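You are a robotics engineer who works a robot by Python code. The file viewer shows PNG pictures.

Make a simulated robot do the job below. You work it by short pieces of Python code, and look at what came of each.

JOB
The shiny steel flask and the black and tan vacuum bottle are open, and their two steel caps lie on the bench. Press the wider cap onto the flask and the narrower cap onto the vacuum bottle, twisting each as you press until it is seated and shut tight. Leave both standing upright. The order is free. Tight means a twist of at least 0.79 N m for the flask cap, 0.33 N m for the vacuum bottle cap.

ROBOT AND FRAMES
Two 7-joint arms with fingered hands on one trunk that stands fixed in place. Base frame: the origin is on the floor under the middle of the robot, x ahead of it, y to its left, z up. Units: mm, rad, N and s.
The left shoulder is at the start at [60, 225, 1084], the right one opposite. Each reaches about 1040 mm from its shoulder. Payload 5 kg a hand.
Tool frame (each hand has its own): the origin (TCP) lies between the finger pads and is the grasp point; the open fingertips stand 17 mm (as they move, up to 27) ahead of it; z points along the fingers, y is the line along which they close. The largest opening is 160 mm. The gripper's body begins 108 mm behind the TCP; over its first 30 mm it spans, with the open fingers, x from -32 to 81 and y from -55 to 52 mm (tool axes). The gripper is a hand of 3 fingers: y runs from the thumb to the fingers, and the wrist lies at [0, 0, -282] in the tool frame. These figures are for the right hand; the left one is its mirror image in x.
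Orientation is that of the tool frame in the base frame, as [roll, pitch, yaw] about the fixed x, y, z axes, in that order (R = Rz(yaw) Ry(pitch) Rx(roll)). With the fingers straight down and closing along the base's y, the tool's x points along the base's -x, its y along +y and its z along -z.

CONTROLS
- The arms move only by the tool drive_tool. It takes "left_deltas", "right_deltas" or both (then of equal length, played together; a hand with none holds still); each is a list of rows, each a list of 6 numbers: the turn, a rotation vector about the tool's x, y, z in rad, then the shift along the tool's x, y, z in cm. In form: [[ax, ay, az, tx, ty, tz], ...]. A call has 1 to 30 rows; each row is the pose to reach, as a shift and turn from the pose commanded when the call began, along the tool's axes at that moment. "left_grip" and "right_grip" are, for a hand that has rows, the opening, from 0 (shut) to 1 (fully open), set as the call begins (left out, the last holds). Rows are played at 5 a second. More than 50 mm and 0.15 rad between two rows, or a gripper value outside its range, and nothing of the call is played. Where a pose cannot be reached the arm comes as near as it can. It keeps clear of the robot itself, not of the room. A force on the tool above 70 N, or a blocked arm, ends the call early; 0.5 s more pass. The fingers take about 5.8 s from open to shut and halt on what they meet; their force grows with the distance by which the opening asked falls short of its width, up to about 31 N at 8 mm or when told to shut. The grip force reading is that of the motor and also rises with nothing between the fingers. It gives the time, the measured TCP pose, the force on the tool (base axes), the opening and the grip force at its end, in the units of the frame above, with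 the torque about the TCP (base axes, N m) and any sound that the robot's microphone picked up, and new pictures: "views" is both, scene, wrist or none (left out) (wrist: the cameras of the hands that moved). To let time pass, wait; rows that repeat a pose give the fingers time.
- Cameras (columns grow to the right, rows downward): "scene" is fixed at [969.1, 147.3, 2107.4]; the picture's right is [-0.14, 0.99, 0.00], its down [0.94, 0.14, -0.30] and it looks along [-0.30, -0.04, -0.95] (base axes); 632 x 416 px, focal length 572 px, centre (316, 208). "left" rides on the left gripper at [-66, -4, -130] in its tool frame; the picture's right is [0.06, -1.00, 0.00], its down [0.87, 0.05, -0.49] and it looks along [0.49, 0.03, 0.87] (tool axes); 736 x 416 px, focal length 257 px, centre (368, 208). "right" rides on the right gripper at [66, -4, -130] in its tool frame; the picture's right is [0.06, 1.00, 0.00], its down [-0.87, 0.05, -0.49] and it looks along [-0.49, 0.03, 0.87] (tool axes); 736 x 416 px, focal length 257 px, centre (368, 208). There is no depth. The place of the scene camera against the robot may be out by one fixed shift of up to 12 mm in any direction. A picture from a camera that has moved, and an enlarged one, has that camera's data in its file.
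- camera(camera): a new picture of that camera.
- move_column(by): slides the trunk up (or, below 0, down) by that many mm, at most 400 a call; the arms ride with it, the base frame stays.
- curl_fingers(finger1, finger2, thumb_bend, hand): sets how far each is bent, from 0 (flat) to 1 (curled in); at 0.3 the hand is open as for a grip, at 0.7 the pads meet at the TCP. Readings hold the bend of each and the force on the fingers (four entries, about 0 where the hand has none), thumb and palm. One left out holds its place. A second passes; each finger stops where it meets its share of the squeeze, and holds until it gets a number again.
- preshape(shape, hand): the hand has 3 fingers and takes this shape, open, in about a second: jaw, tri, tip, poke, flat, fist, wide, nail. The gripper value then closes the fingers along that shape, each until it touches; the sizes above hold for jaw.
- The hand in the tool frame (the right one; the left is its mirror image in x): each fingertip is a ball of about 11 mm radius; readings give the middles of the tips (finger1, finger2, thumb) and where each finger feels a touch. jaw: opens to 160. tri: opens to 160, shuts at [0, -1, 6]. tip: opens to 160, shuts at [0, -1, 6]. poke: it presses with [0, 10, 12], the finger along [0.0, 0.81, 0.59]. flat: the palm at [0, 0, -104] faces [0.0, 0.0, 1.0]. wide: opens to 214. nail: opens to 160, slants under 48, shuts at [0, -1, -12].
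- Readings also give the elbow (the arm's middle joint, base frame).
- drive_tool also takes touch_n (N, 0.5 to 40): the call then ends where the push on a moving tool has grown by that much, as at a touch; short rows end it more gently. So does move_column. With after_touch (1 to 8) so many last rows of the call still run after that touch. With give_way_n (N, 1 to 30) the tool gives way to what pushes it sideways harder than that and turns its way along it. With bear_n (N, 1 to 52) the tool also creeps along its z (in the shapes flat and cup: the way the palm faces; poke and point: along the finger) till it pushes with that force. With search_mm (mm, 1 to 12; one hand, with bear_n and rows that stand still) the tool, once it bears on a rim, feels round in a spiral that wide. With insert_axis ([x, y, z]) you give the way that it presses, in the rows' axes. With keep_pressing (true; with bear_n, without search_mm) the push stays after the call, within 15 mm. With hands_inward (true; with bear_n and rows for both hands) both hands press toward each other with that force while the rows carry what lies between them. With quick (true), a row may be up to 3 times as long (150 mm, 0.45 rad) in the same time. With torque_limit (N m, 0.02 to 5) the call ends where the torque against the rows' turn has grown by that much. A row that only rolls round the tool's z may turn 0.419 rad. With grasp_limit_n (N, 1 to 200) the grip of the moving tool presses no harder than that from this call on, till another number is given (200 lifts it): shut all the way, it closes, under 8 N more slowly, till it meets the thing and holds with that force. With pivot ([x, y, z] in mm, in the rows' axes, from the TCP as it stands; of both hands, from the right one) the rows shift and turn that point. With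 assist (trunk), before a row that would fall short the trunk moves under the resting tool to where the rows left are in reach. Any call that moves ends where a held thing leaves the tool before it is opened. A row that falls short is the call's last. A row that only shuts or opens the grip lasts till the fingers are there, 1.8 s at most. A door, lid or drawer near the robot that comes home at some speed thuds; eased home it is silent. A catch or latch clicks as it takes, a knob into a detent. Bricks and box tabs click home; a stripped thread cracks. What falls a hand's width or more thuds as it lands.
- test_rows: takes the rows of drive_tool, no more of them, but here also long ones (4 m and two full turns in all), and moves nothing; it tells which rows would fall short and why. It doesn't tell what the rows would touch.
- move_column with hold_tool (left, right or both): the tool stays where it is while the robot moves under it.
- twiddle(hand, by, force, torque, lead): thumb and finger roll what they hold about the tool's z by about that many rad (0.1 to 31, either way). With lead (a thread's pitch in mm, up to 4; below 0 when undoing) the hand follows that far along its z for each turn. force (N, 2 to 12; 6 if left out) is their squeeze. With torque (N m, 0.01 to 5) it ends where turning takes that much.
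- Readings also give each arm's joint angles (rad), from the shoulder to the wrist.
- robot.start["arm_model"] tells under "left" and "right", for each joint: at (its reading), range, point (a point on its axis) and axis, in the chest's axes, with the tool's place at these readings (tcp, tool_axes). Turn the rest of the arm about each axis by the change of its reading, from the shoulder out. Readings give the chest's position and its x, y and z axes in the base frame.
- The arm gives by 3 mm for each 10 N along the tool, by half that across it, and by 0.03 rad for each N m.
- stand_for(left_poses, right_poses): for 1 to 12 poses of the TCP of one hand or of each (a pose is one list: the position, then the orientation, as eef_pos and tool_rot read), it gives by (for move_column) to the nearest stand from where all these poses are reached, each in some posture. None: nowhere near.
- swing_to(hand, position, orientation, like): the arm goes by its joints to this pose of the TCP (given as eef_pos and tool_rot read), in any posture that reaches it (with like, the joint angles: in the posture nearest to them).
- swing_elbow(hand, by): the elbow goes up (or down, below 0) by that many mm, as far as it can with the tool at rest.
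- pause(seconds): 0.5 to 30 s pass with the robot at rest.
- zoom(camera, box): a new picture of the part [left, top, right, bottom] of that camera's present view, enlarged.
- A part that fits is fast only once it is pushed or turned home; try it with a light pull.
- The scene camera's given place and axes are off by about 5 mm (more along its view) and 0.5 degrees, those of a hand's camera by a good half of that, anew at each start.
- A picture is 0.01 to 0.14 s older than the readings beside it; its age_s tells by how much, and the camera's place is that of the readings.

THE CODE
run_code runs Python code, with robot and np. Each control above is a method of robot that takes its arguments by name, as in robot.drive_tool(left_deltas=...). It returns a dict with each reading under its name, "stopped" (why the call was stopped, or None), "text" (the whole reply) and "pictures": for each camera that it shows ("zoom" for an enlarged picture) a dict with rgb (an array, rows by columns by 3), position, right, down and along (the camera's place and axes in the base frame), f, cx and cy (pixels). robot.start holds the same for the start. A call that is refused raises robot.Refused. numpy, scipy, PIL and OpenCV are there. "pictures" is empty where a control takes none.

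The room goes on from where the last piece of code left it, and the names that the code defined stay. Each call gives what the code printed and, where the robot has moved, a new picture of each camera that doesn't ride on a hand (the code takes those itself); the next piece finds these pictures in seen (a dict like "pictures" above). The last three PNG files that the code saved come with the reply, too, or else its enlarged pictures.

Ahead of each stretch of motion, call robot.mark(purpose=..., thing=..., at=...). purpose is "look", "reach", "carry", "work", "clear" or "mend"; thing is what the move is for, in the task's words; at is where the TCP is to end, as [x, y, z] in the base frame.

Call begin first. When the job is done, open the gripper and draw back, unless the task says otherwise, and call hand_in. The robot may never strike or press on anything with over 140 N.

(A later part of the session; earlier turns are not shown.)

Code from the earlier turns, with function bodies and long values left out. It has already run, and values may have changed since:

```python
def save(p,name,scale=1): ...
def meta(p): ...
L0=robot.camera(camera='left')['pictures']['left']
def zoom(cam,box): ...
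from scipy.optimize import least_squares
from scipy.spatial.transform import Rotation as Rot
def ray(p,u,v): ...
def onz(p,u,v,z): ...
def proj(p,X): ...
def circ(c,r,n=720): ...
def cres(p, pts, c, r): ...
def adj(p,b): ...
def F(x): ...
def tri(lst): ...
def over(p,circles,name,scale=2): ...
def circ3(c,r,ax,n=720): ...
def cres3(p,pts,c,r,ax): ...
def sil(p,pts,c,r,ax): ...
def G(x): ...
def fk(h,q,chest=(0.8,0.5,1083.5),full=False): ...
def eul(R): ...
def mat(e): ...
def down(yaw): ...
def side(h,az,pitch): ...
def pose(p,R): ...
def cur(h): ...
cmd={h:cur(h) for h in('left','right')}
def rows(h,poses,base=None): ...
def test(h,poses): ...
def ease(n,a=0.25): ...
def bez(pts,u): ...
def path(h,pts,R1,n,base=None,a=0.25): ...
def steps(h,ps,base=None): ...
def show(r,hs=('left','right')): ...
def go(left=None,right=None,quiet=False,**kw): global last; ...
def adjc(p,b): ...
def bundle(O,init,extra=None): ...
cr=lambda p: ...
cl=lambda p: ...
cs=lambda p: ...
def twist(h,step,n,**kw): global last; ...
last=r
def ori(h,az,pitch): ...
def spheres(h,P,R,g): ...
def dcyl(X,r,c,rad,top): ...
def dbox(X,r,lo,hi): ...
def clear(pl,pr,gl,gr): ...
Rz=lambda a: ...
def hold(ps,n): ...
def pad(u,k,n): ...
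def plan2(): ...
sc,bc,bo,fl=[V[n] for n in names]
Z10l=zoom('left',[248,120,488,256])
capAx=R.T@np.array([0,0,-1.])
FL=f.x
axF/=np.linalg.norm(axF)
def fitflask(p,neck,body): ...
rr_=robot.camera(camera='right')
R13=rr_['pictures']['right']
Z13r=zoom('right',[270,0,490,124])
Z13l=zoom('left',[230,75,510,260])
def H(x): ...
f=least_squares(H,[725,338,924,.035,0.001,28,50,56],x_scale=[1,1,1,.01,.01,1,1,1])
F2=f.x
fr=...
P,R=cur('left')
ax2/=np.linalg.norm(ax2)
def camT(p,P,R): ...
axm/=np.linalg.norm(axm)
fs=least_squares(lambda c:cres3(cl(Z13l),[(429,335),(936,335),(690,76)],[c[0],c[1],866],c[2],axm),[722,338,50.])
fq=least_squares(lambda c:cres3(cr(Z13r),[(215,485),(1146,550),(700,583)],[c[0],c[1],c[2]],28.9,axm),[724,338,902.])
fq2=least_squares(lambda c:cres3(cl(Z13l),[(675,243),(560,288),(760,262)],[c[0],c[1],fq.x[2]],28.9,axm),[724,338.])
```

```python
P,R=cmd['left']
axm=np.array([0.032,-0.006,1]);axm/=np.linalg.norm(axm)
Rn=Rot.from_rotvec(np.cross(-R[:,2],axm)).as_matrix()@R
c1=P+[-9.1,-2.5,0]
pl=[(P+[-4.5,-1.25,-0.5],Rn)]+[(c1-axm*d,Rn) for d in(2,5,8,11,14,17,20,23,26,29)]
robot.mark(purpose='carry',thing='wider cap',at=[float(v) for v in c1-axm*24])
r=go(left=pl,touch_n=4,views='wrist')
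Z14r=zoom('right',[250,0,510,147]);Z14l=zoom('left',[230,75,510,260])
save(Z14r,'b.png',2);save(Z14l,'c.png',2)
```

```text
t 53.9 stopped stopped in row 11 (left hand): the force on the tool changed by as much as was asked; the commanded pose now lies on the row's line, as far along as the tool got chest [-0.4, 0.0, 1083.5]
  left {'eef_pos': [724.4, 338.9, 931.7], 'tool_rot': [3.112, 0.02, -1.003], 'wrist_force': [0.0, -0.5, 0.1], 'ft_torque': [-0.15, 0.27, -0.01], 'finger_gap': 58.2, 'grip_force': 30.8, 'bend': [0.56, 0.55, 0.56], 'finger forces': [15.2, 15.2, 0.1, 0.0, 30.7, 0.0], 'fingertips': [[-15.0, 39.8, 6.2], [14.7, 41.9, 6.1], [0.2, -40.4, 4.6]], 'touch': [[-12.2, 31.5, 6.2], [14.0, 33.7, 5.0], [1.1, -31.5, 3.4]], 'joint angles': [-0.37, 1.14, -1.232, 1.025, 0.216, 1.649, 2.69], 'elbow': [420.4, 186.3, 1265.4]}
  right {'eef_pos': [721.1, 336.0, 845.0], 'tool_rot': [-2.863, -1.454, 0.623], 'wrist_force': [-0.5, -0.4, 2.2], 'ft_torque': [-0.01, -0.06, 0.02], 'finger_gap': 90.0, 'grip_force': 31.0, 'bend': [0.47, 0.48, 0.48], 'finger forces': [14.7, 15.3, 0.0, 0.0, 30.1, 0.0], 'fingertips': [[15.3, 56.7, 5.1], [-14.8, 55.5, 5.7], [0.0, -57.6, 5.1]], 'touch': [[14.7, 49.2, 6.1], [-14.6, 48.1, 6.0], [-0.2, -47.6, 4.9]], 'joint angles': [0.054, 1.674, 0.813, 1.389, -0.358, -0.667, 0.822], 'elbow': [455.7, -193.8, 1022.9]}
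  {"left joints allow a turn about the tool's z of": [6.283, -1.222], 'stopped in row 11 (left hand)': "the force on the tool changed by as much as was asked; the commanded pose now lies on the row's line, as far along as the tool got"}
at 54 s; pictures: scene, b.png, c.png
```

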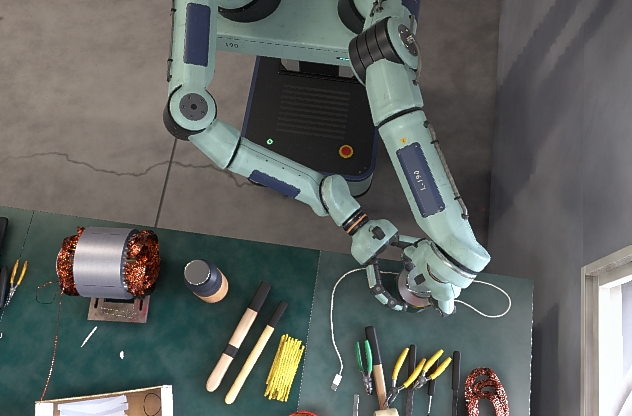

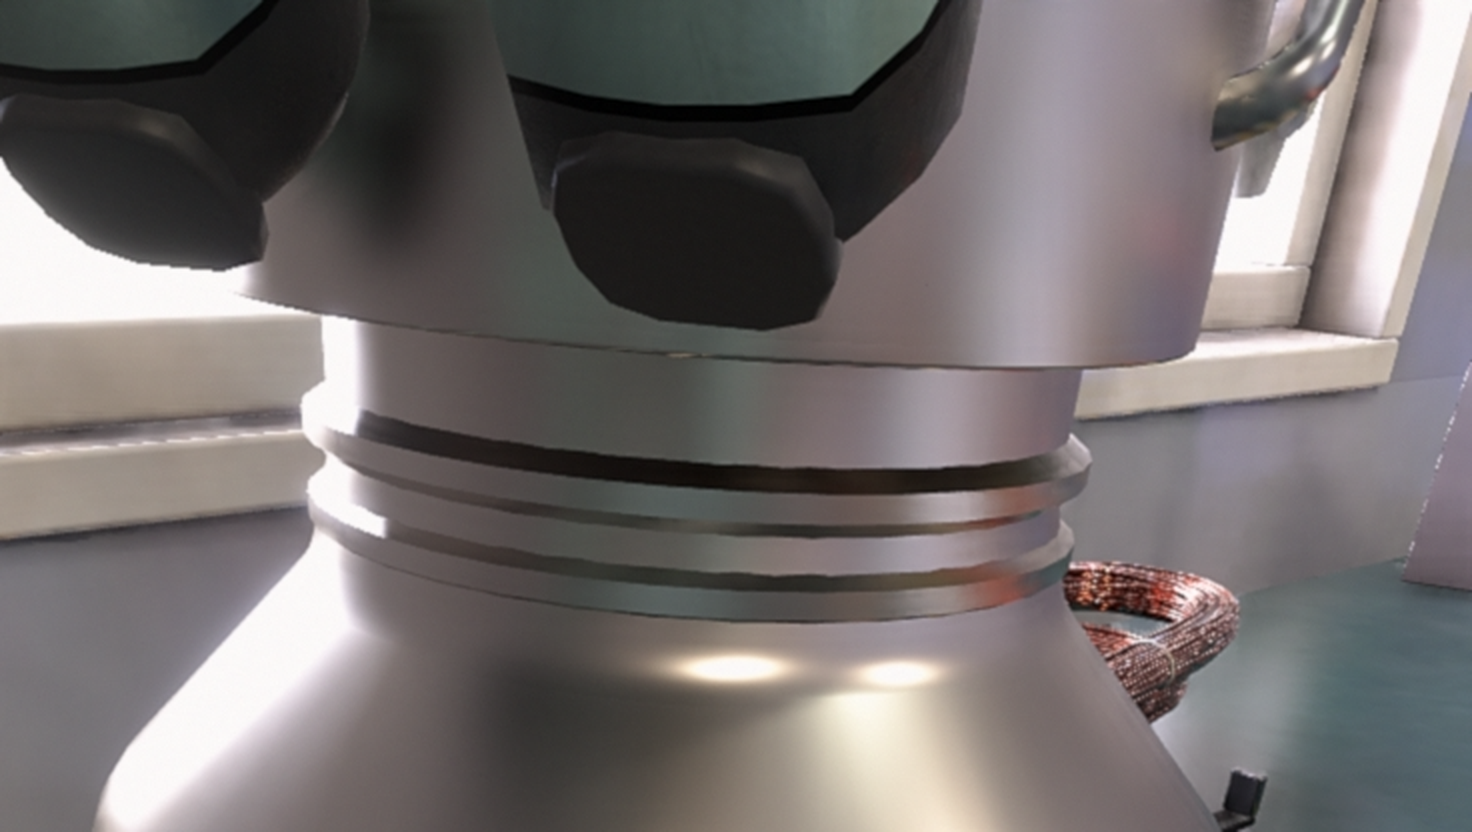

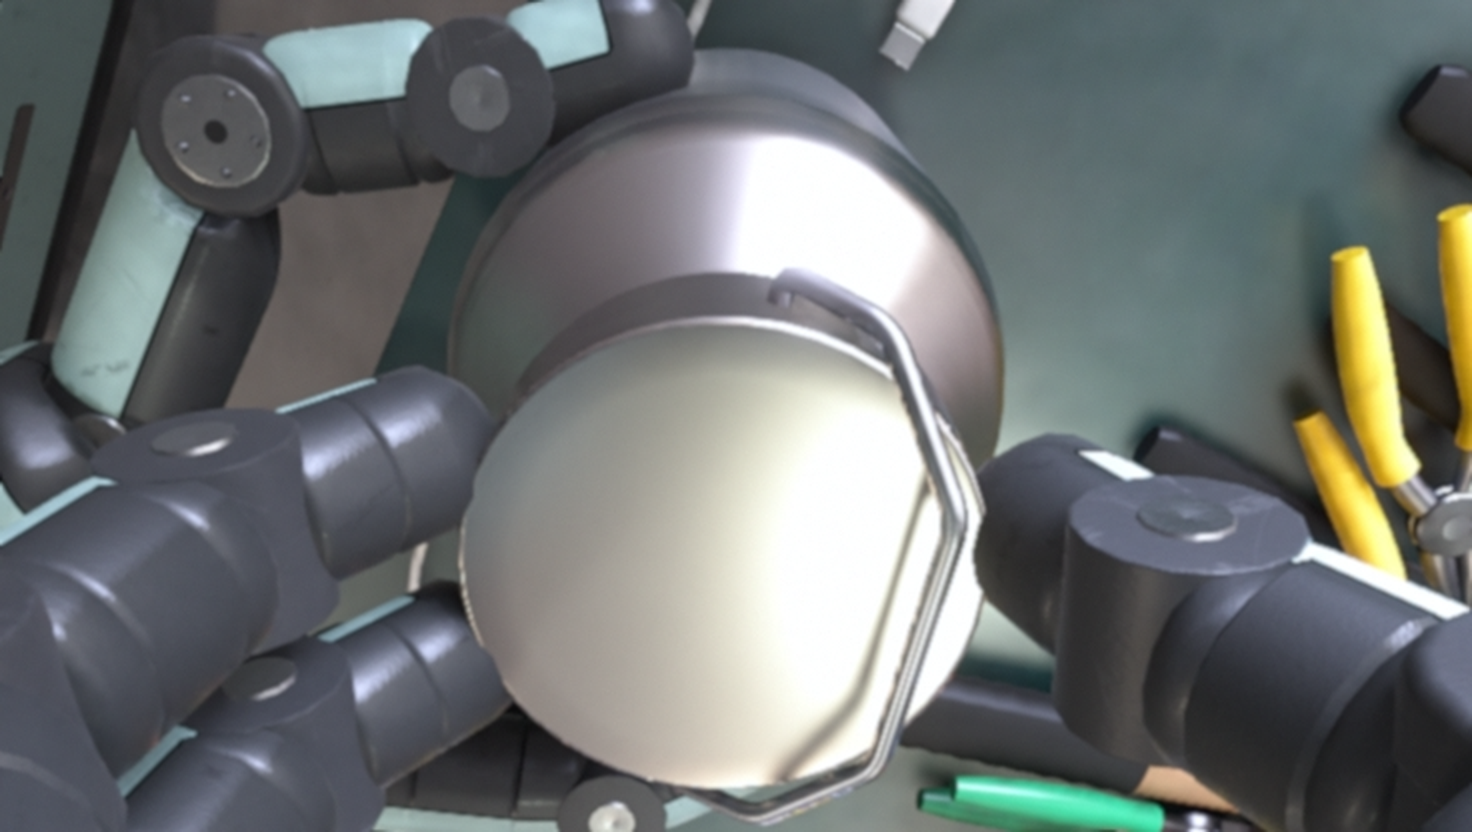

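```python
P,R=cur('left')
tilt=Rot.from_rotvec(R.T@np.array([-0.005,0.009,0]))
def unwrap_rv(rot,th):
    q=rot.as_quat();qz=np.array([0,0,np.sin(th/2),np.cos(th/2)])
    v=q[3]*qz[:3]+qz[3]*q[:3]+np.cross(q[:3],qz[:3]);w=q[3]*qz[3]-q[:3]@qz[:3]
    return v/np.linalg.norm(v)*2*np.arctan2(np.linalg.norm(v),w)
ths=0.1+0.17*np.arange(30)
rw=[[float(v) for v in unwrap_rv(tilt,t)]+[0,0,0] for t in ths];print(rw[0],rw[-1])
print(robot.test_rows(left_deltas=rw)['text'])
robot.mark(purpose='work',thing='wider cap',at=last['left_eef_pos'])
r=robot.drive_tool(left_deltas=rw,pivot=[1.5,1.6,0],bear_n=8,torque_limit=0.45,keep_pressing=True);last=r;cmd['left']=cur('left');show(r)
Z15r=zoom('right',[250,0,510,147]);Z15l=zoom('left',[230,75,510,260])
save(Z15r,'b.png',2);save(Z15l,'c.png',2)
```

```text
[-0.01029758470486831, -0.00011609027347624325, 0.1001860673212207, 0, 0, 0] [0.03411509628477475, 0.028034227098128715, 5.029956540076246, 0, 0, 0]
every row is in reach
left fingertips at the last pose, as now bent (base frame): [[719.0, 298.0, 926.0], [749.0, 303.0, 925.0], [715.0, 378.0, 927.0]]
t 60.4 stopped None chest [-0.9, -0.1, 1083.6]
  left {'eef_pos': [722.9, 337.3, 928.6], 'tool_rot': [-3.139, 0.034, 0.248], 'wrist_force': [-2.3, -0.1, 7.1], 'still pressing with': 8, 'ft_torque': [-0.18, -0.03, 0.1], 'finger_gap': 58.1, 'grip_force': 30.8, 'bend': [0.56, 0.55, 0.56], 'finger forces': [15.7, 15.5, 0.1, 0.0, 31.8, 0.0], 'fingertips': [[-15.0, 39.8, 6.2], [14.7, 41.9, 6.1], [0.2, -40.4, 4.6]], 'touch': [[-13.0, 31.8, 6.0], [13.8, 33.0, 4.8], [1.4, -32.0, 2.7]], 'joint angles': [0.054, 0.855, -0.087, 1.044, -0.726, 1.491, -1.765], 'elbow': [387.6, 328.2, 1298.9]}
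  right {'eef_pos': [721.5, 336.2, 844.9], 'tool_rot': [-2.844, -1.452, 0.603], 'wrist_force': [1.7, 0.4, -0.3], 'ft_torque': [0.1, 0.1, -0.14], 'finger_gap': 90.0, 'grip_force': 30.8, 'bend': [0.47, 0.48, 0.48], 'finger forces': [15.2, 15.5, 0.0, 0.0, 29.7, 0.1], 'fingertips': [[15.3, 56.7, 5.1], [-14.8, 55.5, 5.7], [0.0, -57.6, 5.1]], 'touch': [[14.8, 49.0, 6.4], [-15.2, 48.0, 6.5], [0.2, -48.2, 4.9]], 'joint angles': [0.051, 1.676, 0.813, 1.388, -0.349, -0.67, 0.82], 'elbow': [456.1, -197.3, 1020.3]}
  {"left joints allow a turn about the tool's z of": [1.396, -6.283]}
at 60 s; pictures: scene, b.png, c.png
```

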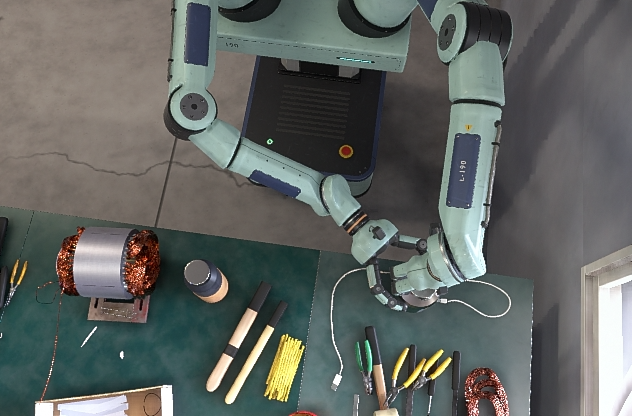

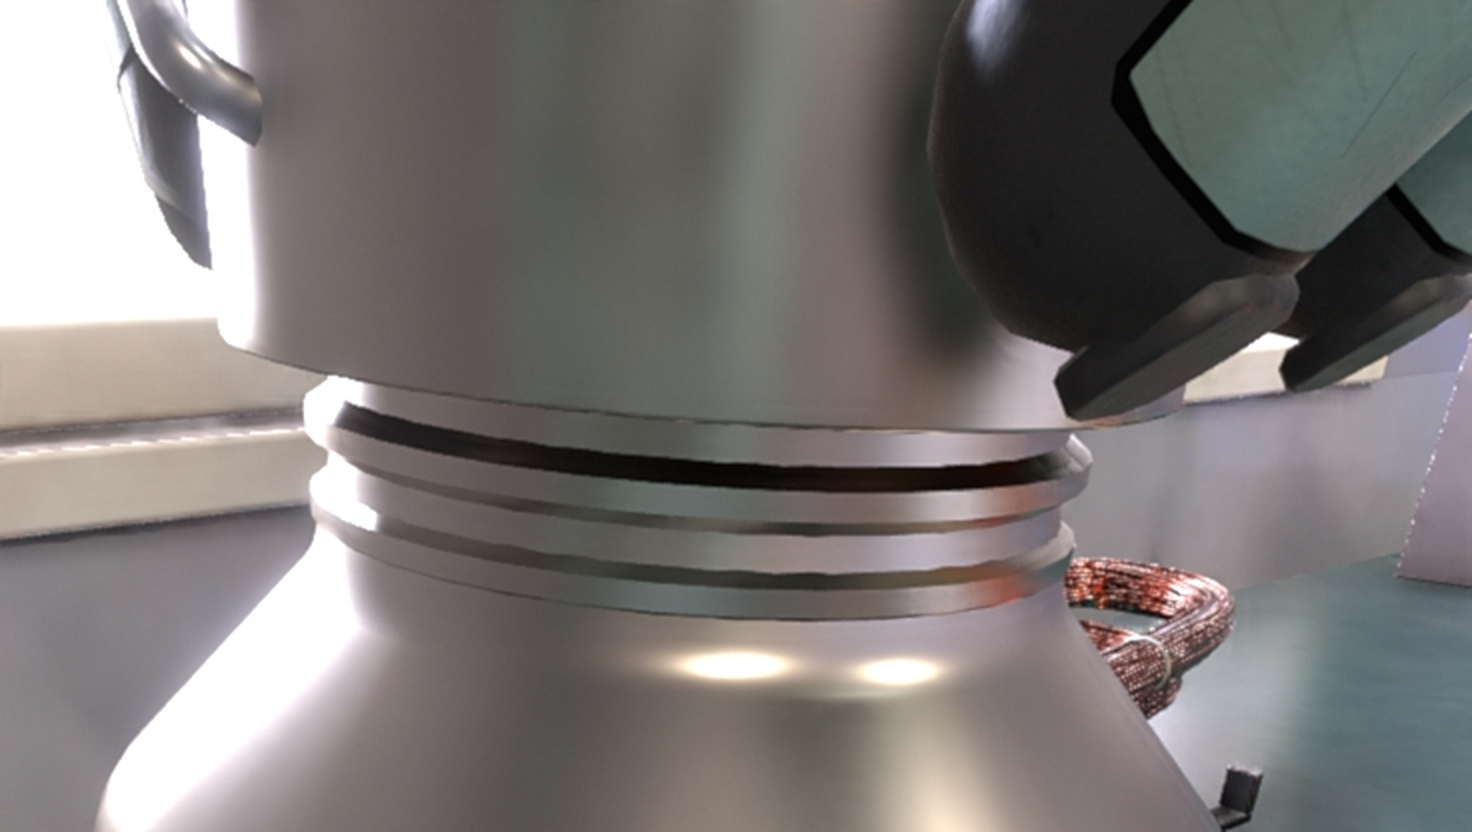

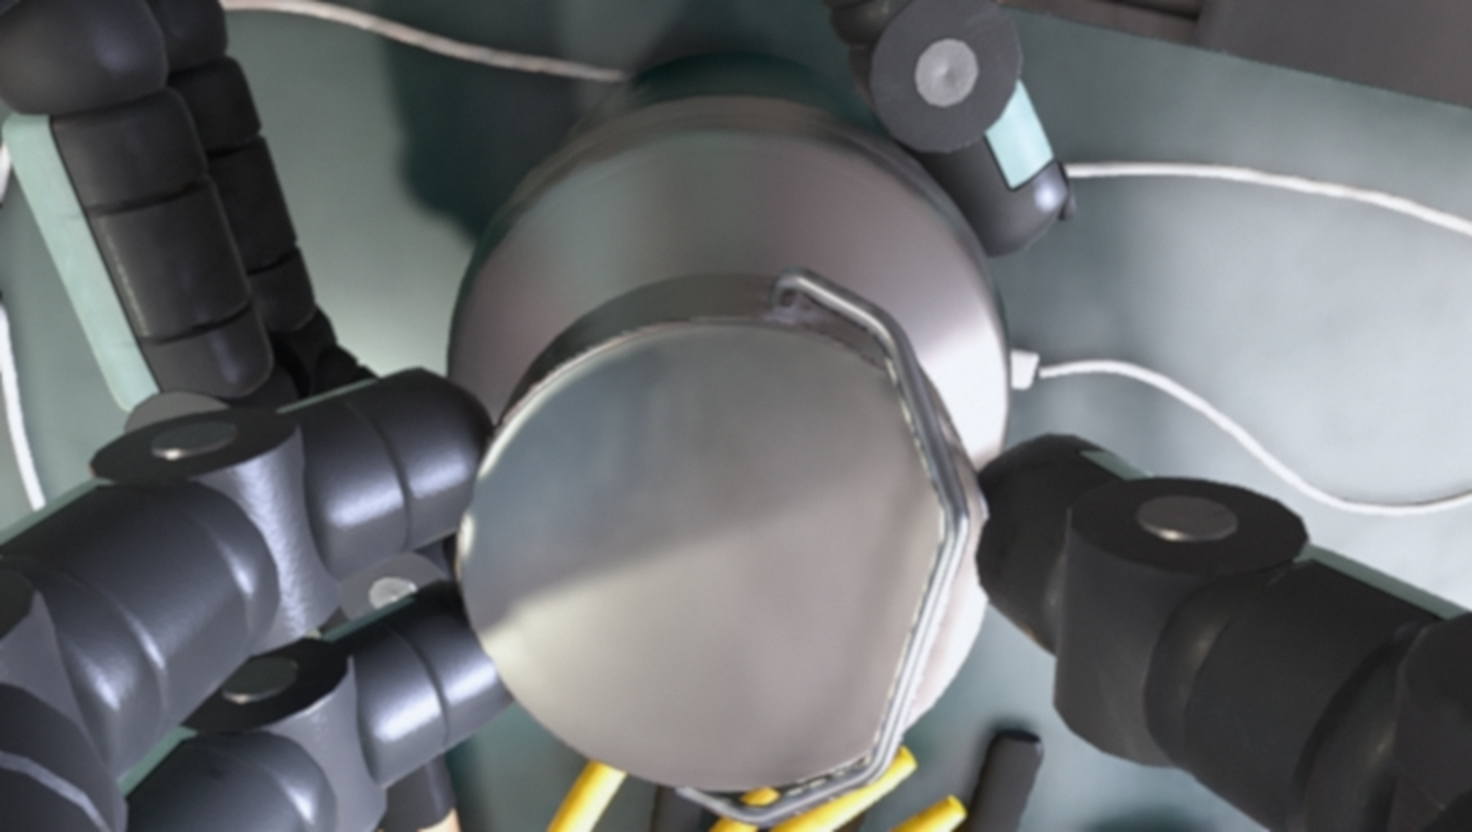

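```python
r=twist('left',0.075,18,pivot=[1.5,1.6,0],bear_n=8,torque_limit=0.95,keep_pressing=True)
Z16r=zoom('right',[250,0,510,147]);Z16l=zoom('left',[230,75,510,260])
save(Z16r,'b.png',2);save(Z16l,'c.png',2)
```

```text
t 64.4 stopped None chest [-0.6, 0.4, 1083.6]
  left {'eef_pos': [725.5, 338.9, 927.6], 'tool_rot': [3.107, 0.017, -1.1], 'wrist_force': [2.0, -0.5, 6.0], 'still pressing with': 8, 'ft_torque': [-0.09, 0.3, 0.07], 'finger_gap': 58.1, 'grip_force': 31.1, 'bend': [0.56, 0.55, 0.56], 'finger forces': [15.6, 16.0, 0.0, 0.0, 31.2, 0.1], 'fingertips': [[-15.0, 39.8, 6.2], [14.7, 41.9, 6.1], [0.2, -40.4, 4.6]], 'touch': [[-12.7, 32.4, 5.9], [14.1, 33.1, 5.2], [1.1, -31.7, 2.9]], 'joint angles': [0.178, 0.874, 0.178, 1.016, -0.967, 1.566, -3.042], 'elbow': [387.5, 351.6, 1278.9]}
  right {'eef_pos': [721.6, 336.4, 844.8], 'tool_rot': [-2.855, -1.453, 0.61], 'wrist_force': [1.6, 0.5, -0.6], 'ft_torque': [-0.03, -0.01, -0.15], 'finger_gap': 90.0, 'grip_force': 31.1, 'bend': [0.47, 0.48, 0.48], 'finger forces': [15.1, 15.8, 0.1, 0.1, 29.5, 0.1], 'fingertips': [[15.3, 56.7, 5.1], [-14.8, 55.5, 5.7], [0.0, -57.6, 5.1]], 'touch': [[15.5, 48.3, 6.2], [-15.2, 47.9, 6.1], [0.4, -47.6, 5.4]], 'joint angles': [0.052, 1.676, 0.813, 1.388, -0.351, -0.67, 0.82], 'elbow': [456.1, -197.3, 1020.3]}
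  {"left joints allow a turn about the tool's z of": [0.0, -6.283]}
at 64 s; pictures: scene, b.png, c.png
```

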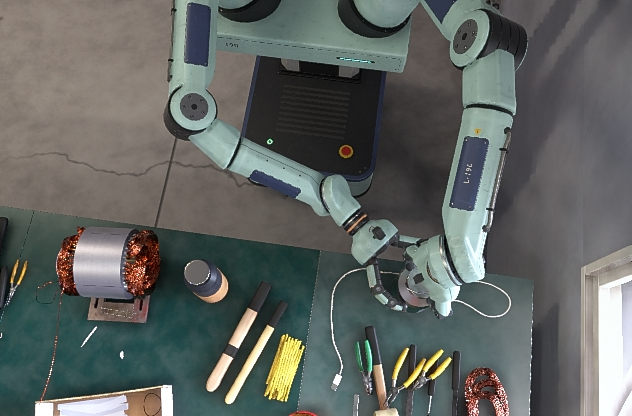

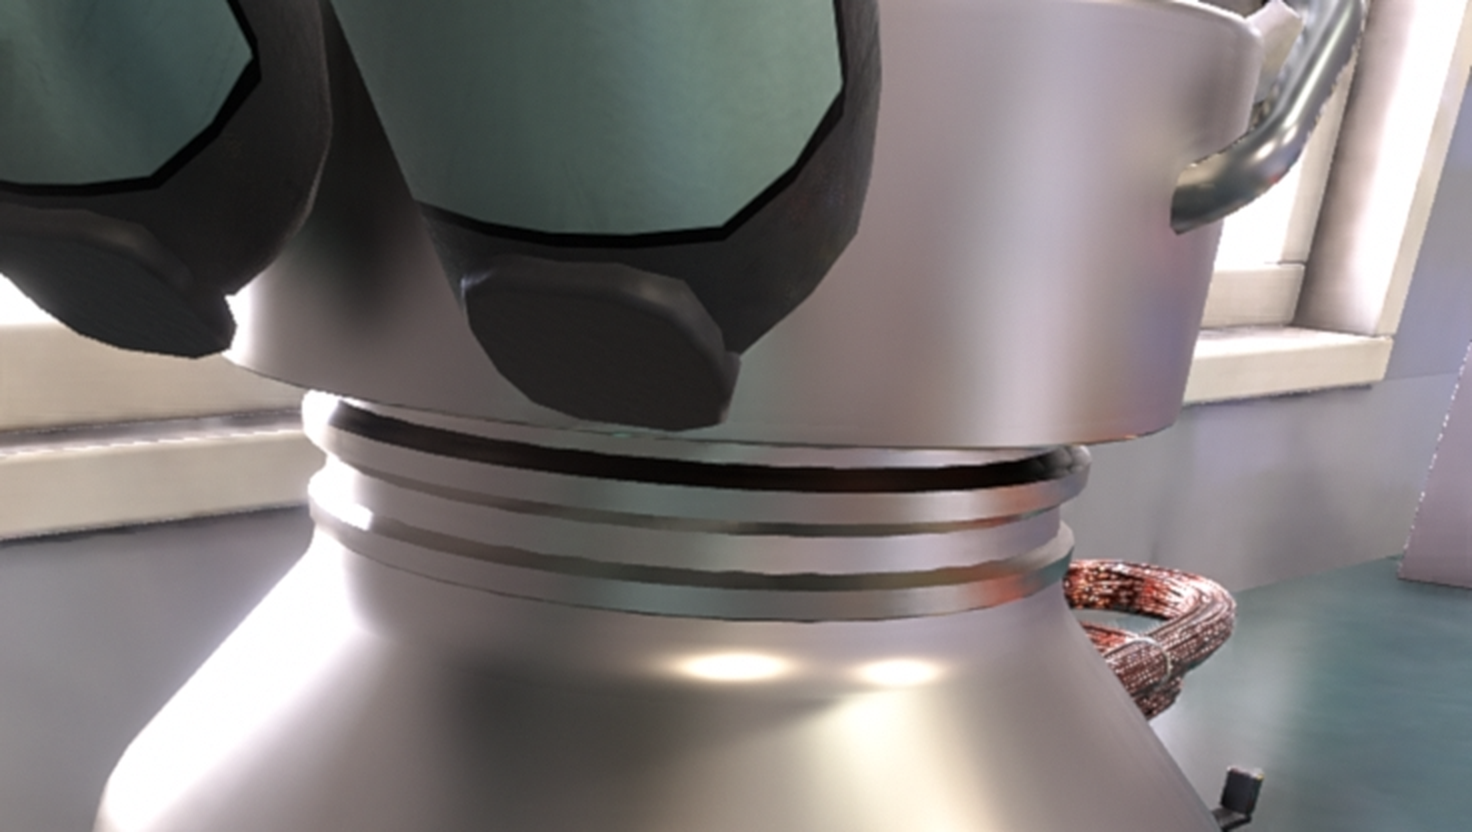

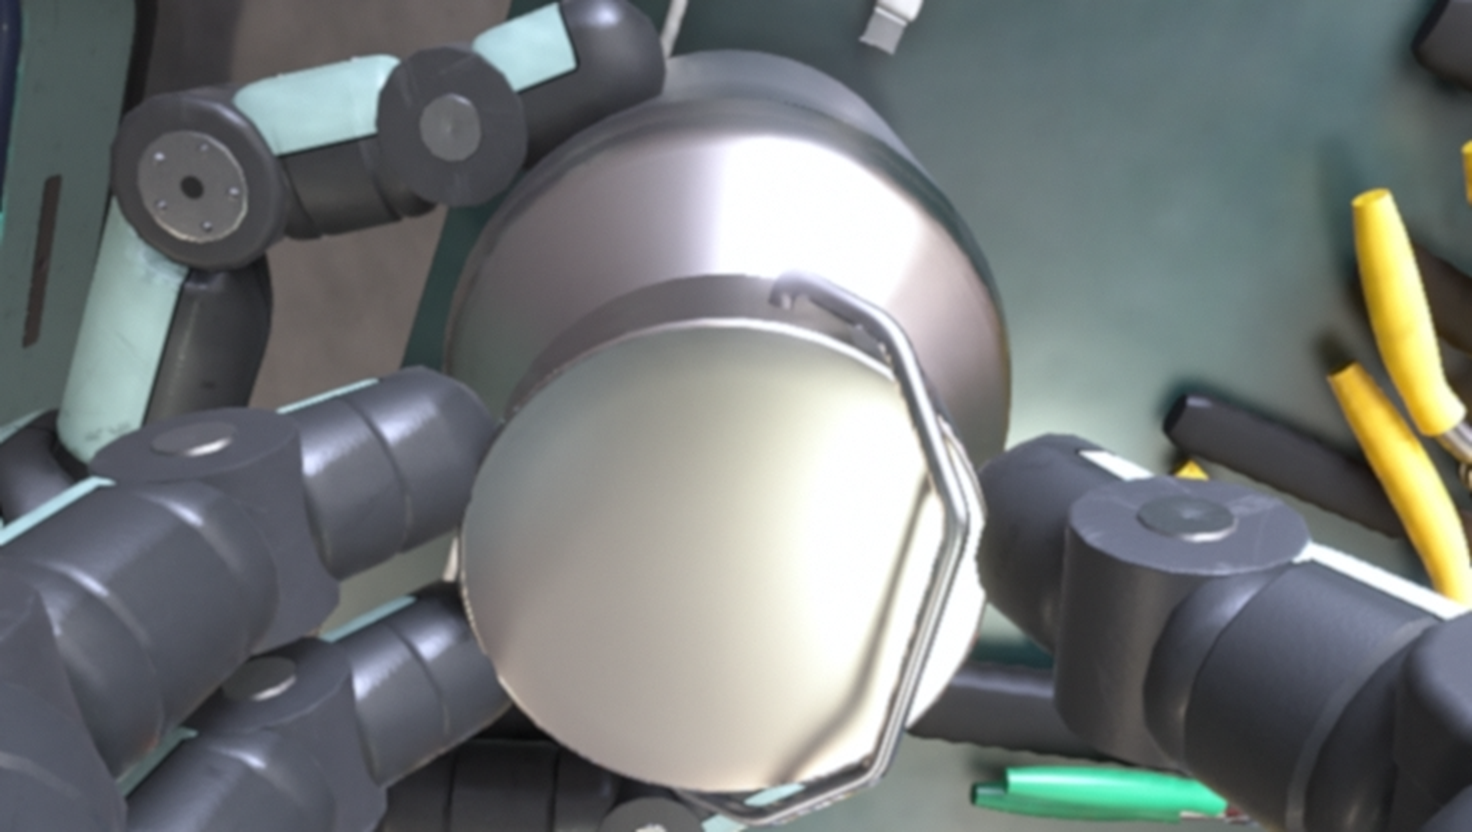

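```python
robot.mark(purpose='work',thing='wider cap',at=last['left_eef_pos'])
r=robot.drive_tool(left_deltas=[[0,0,0,0,0,0]],left_grip=0.6);last=r;show(r,['left'])
if r['left_finger_gap']>90:
    r=robot.drive_tool(left_deltas=[[0,0,float(-2.88*u),0,0,0] for u in ease(9,0.2)],pivot=[0.8,0.8,0]);last=r;show(r,['left'])
    if r['stopped'] is None:
        r=robot.drive_tool(left_deltas=[[0,0,0,0,0,0]],left_grip=0.0);last=r;show(r)
cmd['left']=cur('left')
Z17r=zoom('right',[250,0,510,147]);Z17l=zoom('left',[230,75,510,260])
save(Z17r,'b.png',2);save(Z17l,'c.png',2)
```

```text
t 66.0 stopped None chest [-0.4, 0.1, 1083.8]
  left {'eef_pos': [725.7, 340.2, 921.7], 'tool_rot': [3.107, 0.017, -1.101], 'wrist_force': [0.8, 0.5, -1.0], 'mean force': [-0.1, 0.19, 2.33], 'ft_torque': [0.0, -0.03, 0.02], 'finger_gap': 93.5, 'grip_force': 0.0, 'bend': [0.46, 0.46, 0.47], 'finger forces': [0.0, 0.0, 0.0, 0.1, 0.0, 0.0], 'fingertips': [[-15.5, 58.2, 6.3], [14.8, 58.0, 6.3], [0.1, -58.8, 5.2]], 'joint angles': [0.227, 0.881, 0.272, 1.033, -1.045, 1.571, -3.004], 'elbow': [386.6, 362.0, 1273.5]}
  {"left joints allow a turn about the tool's z of": [0.0, -6.283]}
t 68.5 stopped None chest [-0.5, 0.1, 1083.8]
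  left {'eef_pos': [722.3, 336.9, 923.2], 'tool_rot': [-3.098, -0.003, 1.782], 'wrist_force': [0.0, 0.2, 0.1], 'ft_torque': [0.0, 0.0, 0.02], 'finger_gap': 93.7, 'grip_force': 0.1, 'bend': [0.46, 0.46, 0.47], 'finger forces': [0.0, 0.0, 0.0, 0.1, 0.0, 0.0], 'fingertips': [[-15.5, 58.2, 6.3], [14.8, 58.0, 6.3], [0.5, -60.5, 4.9]], 'joint angles': [0.014, 0.871, -0.173, 1.037, -0.656, 1.482, -0.264], 'elbow': [392.4, 317.7, 1294.1]}
  {"left joints allow a turn about the tool's z of": [2.793, -4.712]}
t 70.8 stopped None chest [-0.4, 0.1, 1083.8]
  left {'eef_pos': [722.4, 336.9, 922.8], 'tool_rot': [-3.101, -0.004, 1.778], 'wrist_force': [-0.2, 0.7, -0.1], 'mean force': [0.06, 0.02, 0.0], 'ft_torque': [0.0, -0.06, 0.0], 'finger_gap': 57.6, 'grip_force': 30.9, 'bend': [0.55, 0.56, 0.56], 'finger forces': [14.7, 13.9, 0.0, 0.1, 29.0, 0.1], 'fingertips': [[-15.4, 39.9, 6.6], [15.0, 39.5, 5.2], [-1.1, -39.8, 3.9]], 'touch': [[-11.5, 32.8, 6.1], [12.1, 32.6, 5.9], [0.1, -30.4, 3.7]], 'joint angles': [0.014, 0.869, -0.171, 1.04, -0.654, 1.477, -0.265], 'elbow': [390.6, 314.9, 1292.7]}
  right {'eef_pos': [721.7, 336.3, 844.9], 'tool_rot': [-2.84, -1.453, 0.599], 'wrist_force': [0.4, 0.7, 2.0], 'mean force': [1.24, 0.51, 1.39], 'ft_torque': [0.0, 0.02, -0.02], 'finger_gap': 90.0, 'grip_force': 30.9, 'bend': [0.47, 0.48, 0.48], 'finger forces': [15.0, 15.5, 0.1, 0.1, 29.9, 0.0], 'fingertips': [[15.3, 56.7, 5.1], [-14.8, 55.5, 5.7], [0.0, -57.6, 5.1]], 'touch': [[15.0, 48.8, 6.6], [-14.9, 47.7, 6.2], [0.1, -48.2, 5.1]], 'joint angles': [0.052, 1.676, 0.813, 1.388, -0.356, -0.665, 0.824], 'elbow': [459.4, -193.9, 1021.5]}
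  {"left joints allow a turn about the tool's z of": [2.793, -4.712]}
at 71 s; pictures: scene, b.png, c.png
```

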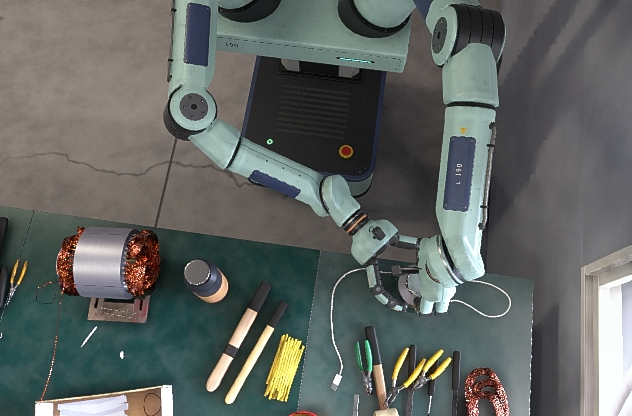

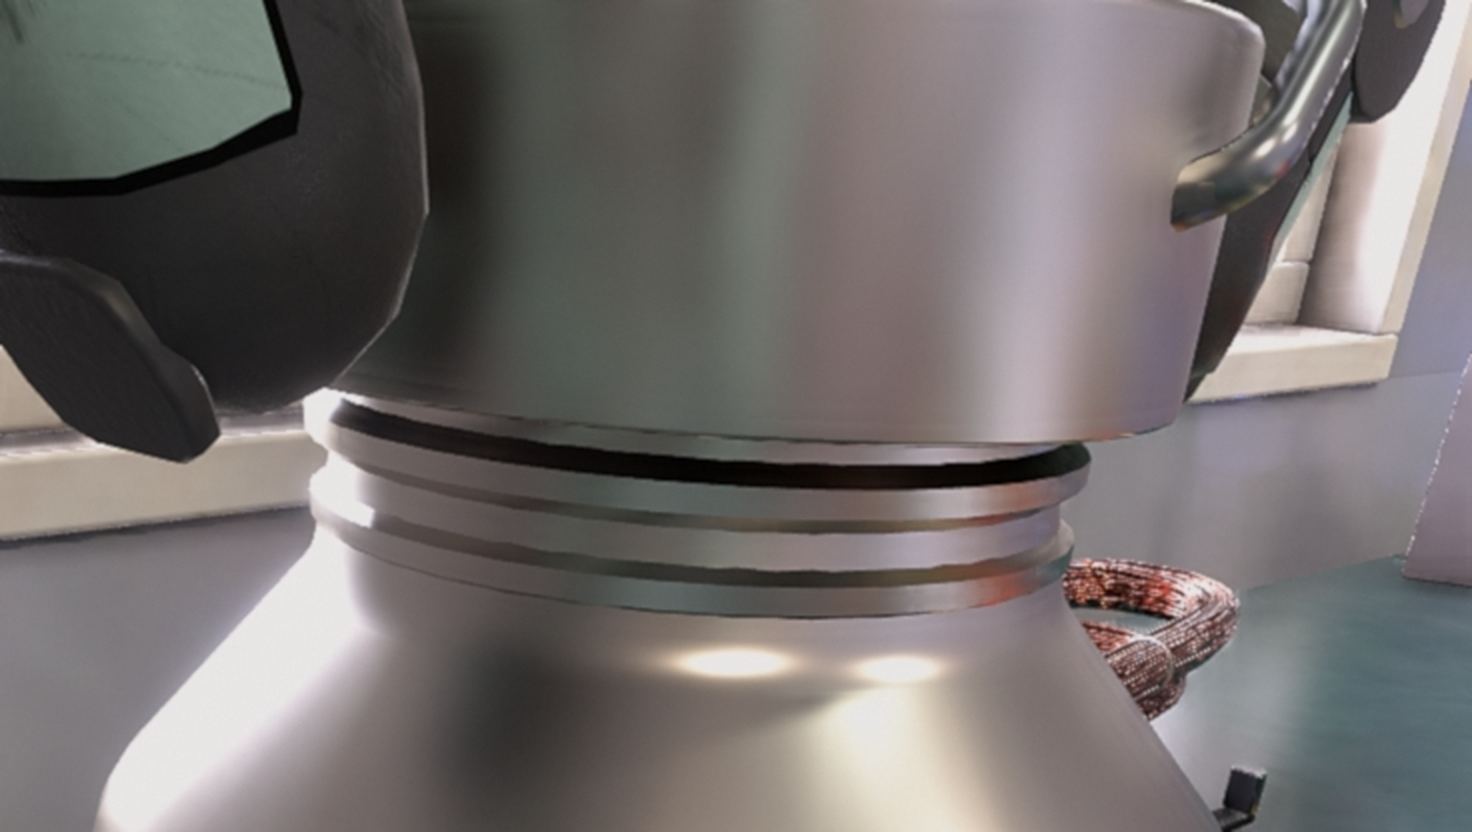

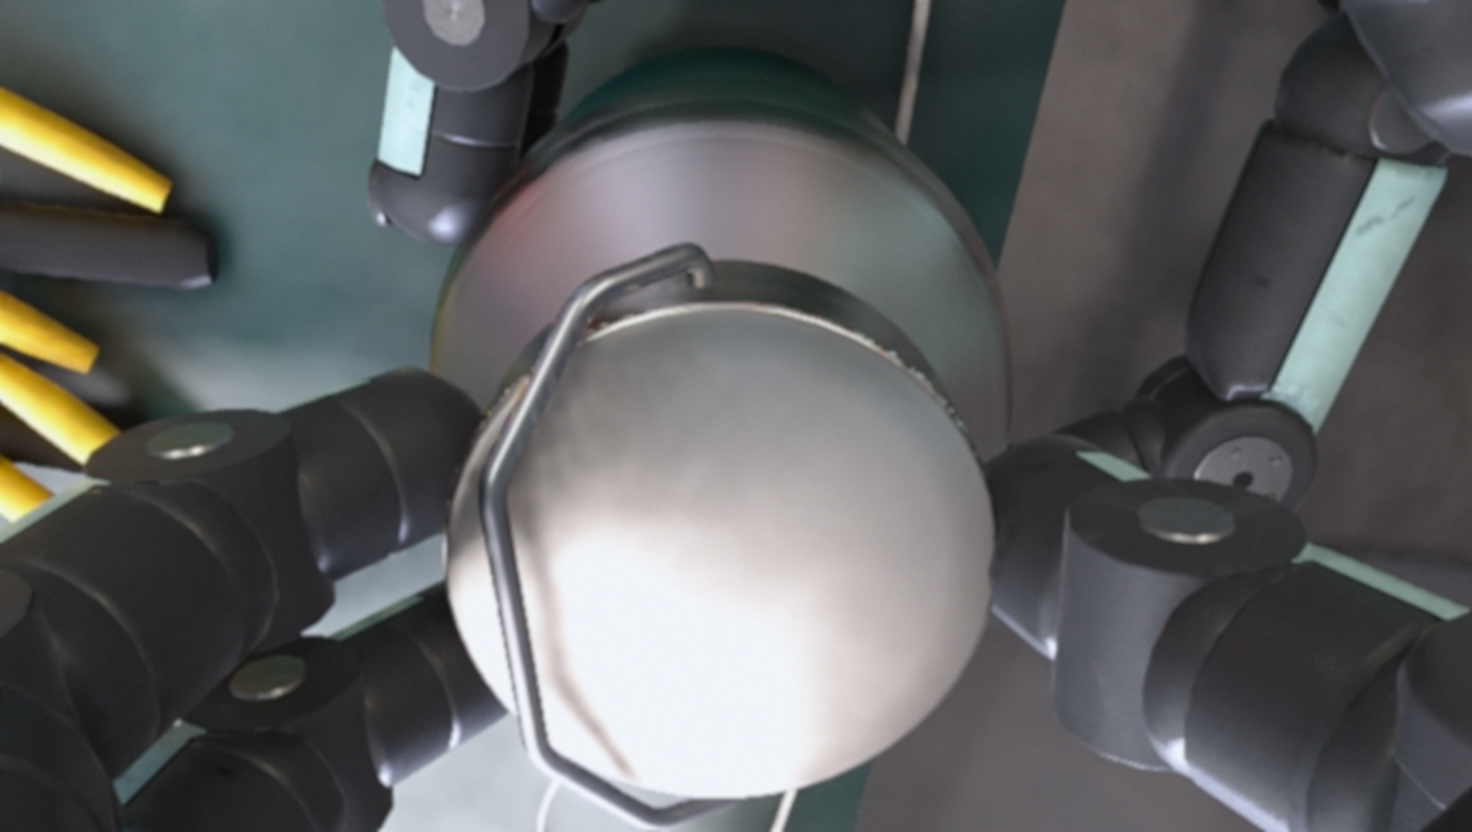

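```python
r=twist('left',0.07,30,pivot=[0,1.2,0],bear_n=8,torque_limit=1.15,keep_pressing=True)
Z18r=zoom('right',[250,0,510,147]);Z18l=zoom('left',[230,75,510,260])
save(Z18r,'b.png',2);save(Z18l,'c.png',2)
```

```text
t 76.6 stopped stopped in row 21 (left hand): the torque grew by the amount asked; the commanded pose is now the measured one chest [-0.5, -0.1, 1083.7]
  left {'eef_pos': [725.0, 338.6, 920.9], 'tool_rot': [-3.134, 0.032, 0.394], 'wrist_force': [1.5, 0.4, 0.6], 'ft_torque': [0.01, 0.03, 0.23], 'finger_gap': 57.5, 'grip_force': 31.6, 'bend': [0.55, 0.56, 0.56], 'finger forces': [17.2, 17.2, 0.1, 0.0, 31.3, 0.0], 'fingertips': [[-15.4, 39.9, 6.6], [15.0, 39.5, 5.2], [-1.1, -39.8, 3.9]], 'touch': [[-11.5, 33.2, 5.8], [11.7, 32.7, 5.9], [-0.5, -31.3, 3.6]], 'joint angles': [0.12, 0.864, 0.047, 1.042, -0.84, 1.497, -1.567], 'elbow': [390.7, 340.6, 1288.4]}
  right {'eef_pos': [722.9, 336.2, 844.6], 'tool_rot': [-2.862, -1.452, 0.58], 'wrist_force': [-0.4, 0.3, 1.9], 'ft_torque': [0.06, 0.07, -0.3], 'finger_gap': 89.4, 'grip_force': 31.1, 'bend': [0.47, 0.48, 0.48], 'finger forces': [15.9, 15.7, 0.0, 0.0, 31.8, 0.0], 'fingertips': [[15.3, 56.7, 5.1], [-14.8, 56.0, 6.2], [0.0, -57.6, 5.1]], 'touch': [[14.6, 47.2, 6.2], [-15.8, 47.9, 6.0], [0.1, -49.3, 5.3]], 'joint angles': [0.04, 1.676, 0.808, 1.401, -0.279, -0.728, 0.798], 'elbow': [454.0, -189.1, 1024.4]}
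  {"left joints allow a turn about the tool's z of": [1.396, -6.109], 'stopped in row 21 (left hand)': 'the torque grew by the amount asked; the commanded pose is now the measured one'}
at 77 s; pictures: scene, b.png, c.png
```

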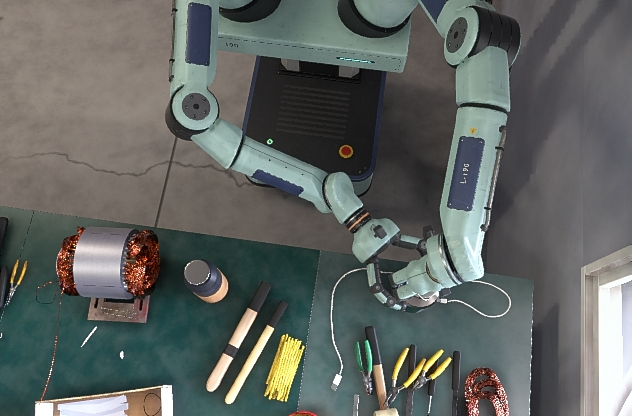

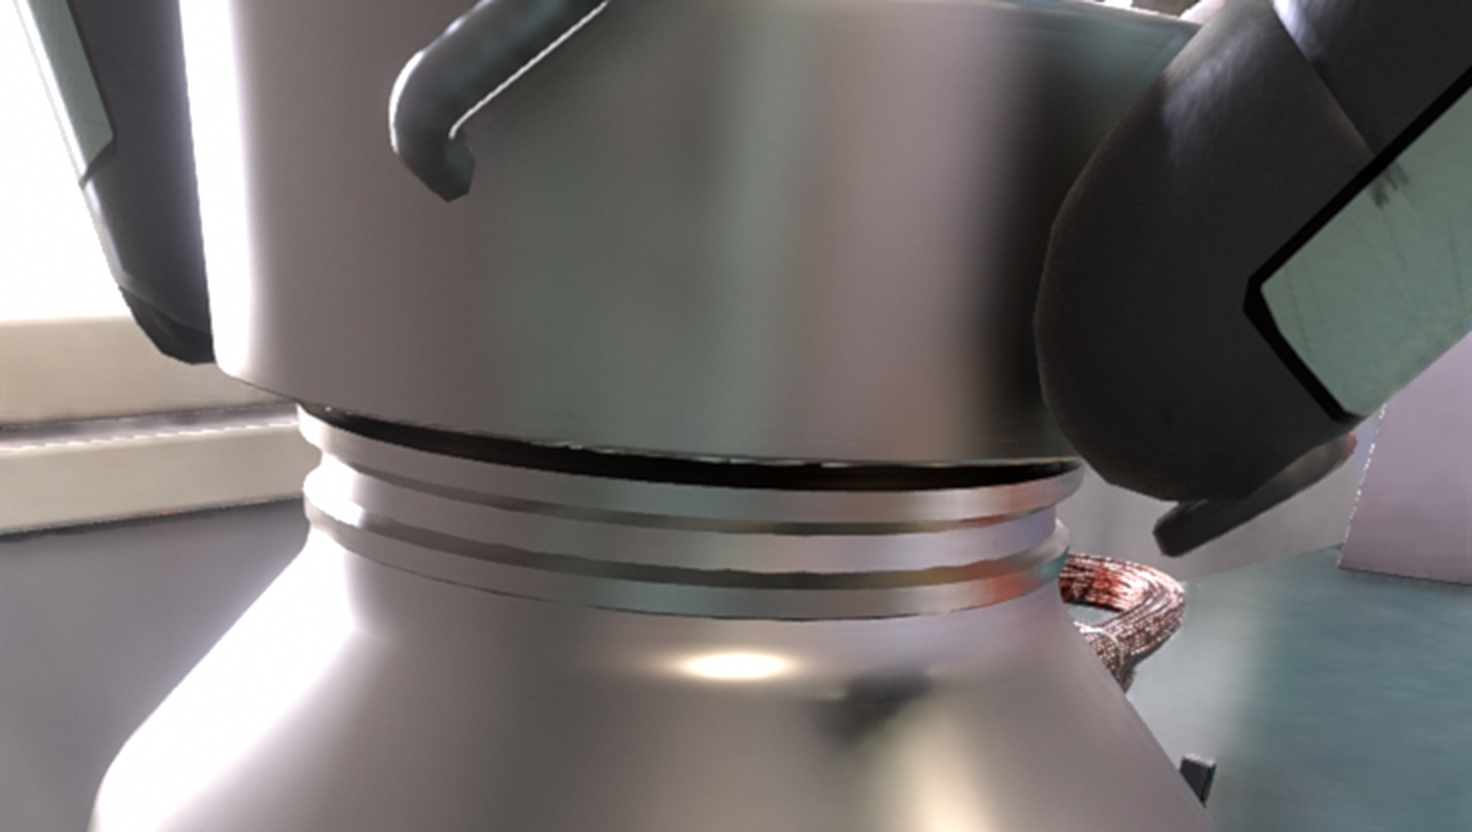

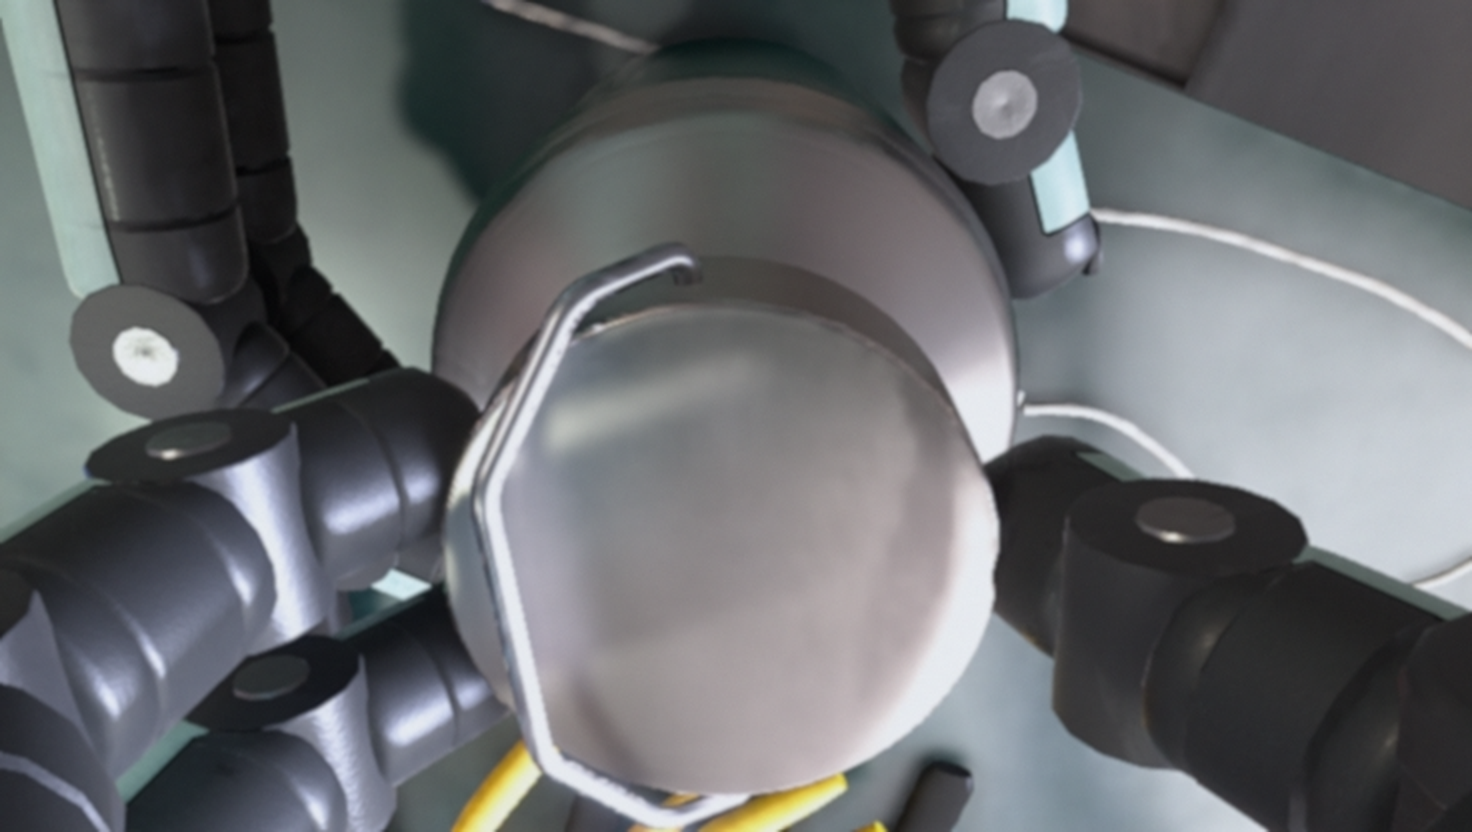

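```python
r=twist('left',0.021,5,pivot=[0,1.2,0],bear_n=8,torque_limit=1.1,keep_pressing=True)
```

```text
t 78.7 stopped None chest [-0.2, -0.1, 1083.0]
  left {'eef_pos': [726.2, 338.5, 920.5], 'tool_rot': [-3.138, 0.035, 0.316], 'wrist_force': [1.3, 0.2, 8.7], 'still pressing with': 8, 'ft_torque': [-0.04, -0.03, 1.2], 'finger_gap': 57.6, 'grip_force': 31.3, 'bend': [0.55, 0.56, 0.55], 'finger forces': [16.7, 20.8, 0.0, 0.1, 33.5, 0.1], 'fingertips': [[-15.0, 42.0, 6.4], [15.0, 39.5, 5.2], [-1.1, -39.8, 3.9]], 'touch': [[-12.9, 34.8, 6.4], [11.0, 32.7, 6.1], [1.2, -30.5, 4.5]], 'joint angles': [0.127, 0.873, 0.058, 1.028, -0.848, 1.51, -1.651], 'elbow': [389.6, 344.2, 1282.9]}
  right {'eef_pos': [723.2, 335.7, 844.5], 'tool_rot': [-2.866, -1.452, 0.569], 'wrist_force': [-1.6, 0.1, 2.2], 'ft_torque': [0.03, 0.02, -1.02], 'finger_gap': 89.3, 'grip_force': 31.1, 'bend': [0.48, 0.48, 0.48], 'finger forces': [15.9, 15.8, 0.0, 0.1, 33.0, 0.0], 'fingertips': [[15.3, 56.7, 5.1], [-14.8, 56.0, 6.2], [0.0, -57.6, 5.1]], 'touch': [[14.2, 47.4, 6.0], [-15.2, 47.9, 5.8], [0.4, -48.8, 3.9]], 'joint angles': [0.035, 1.677, 0.808, 1.403, -0.246, -0.756, 0.787], 'elbow': [458.4, -188.0, 1020.0]}
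  {"left joints allow a turn about the tool's z of": [1.396, -6.283]}
at 79 s; pictures: scene
```

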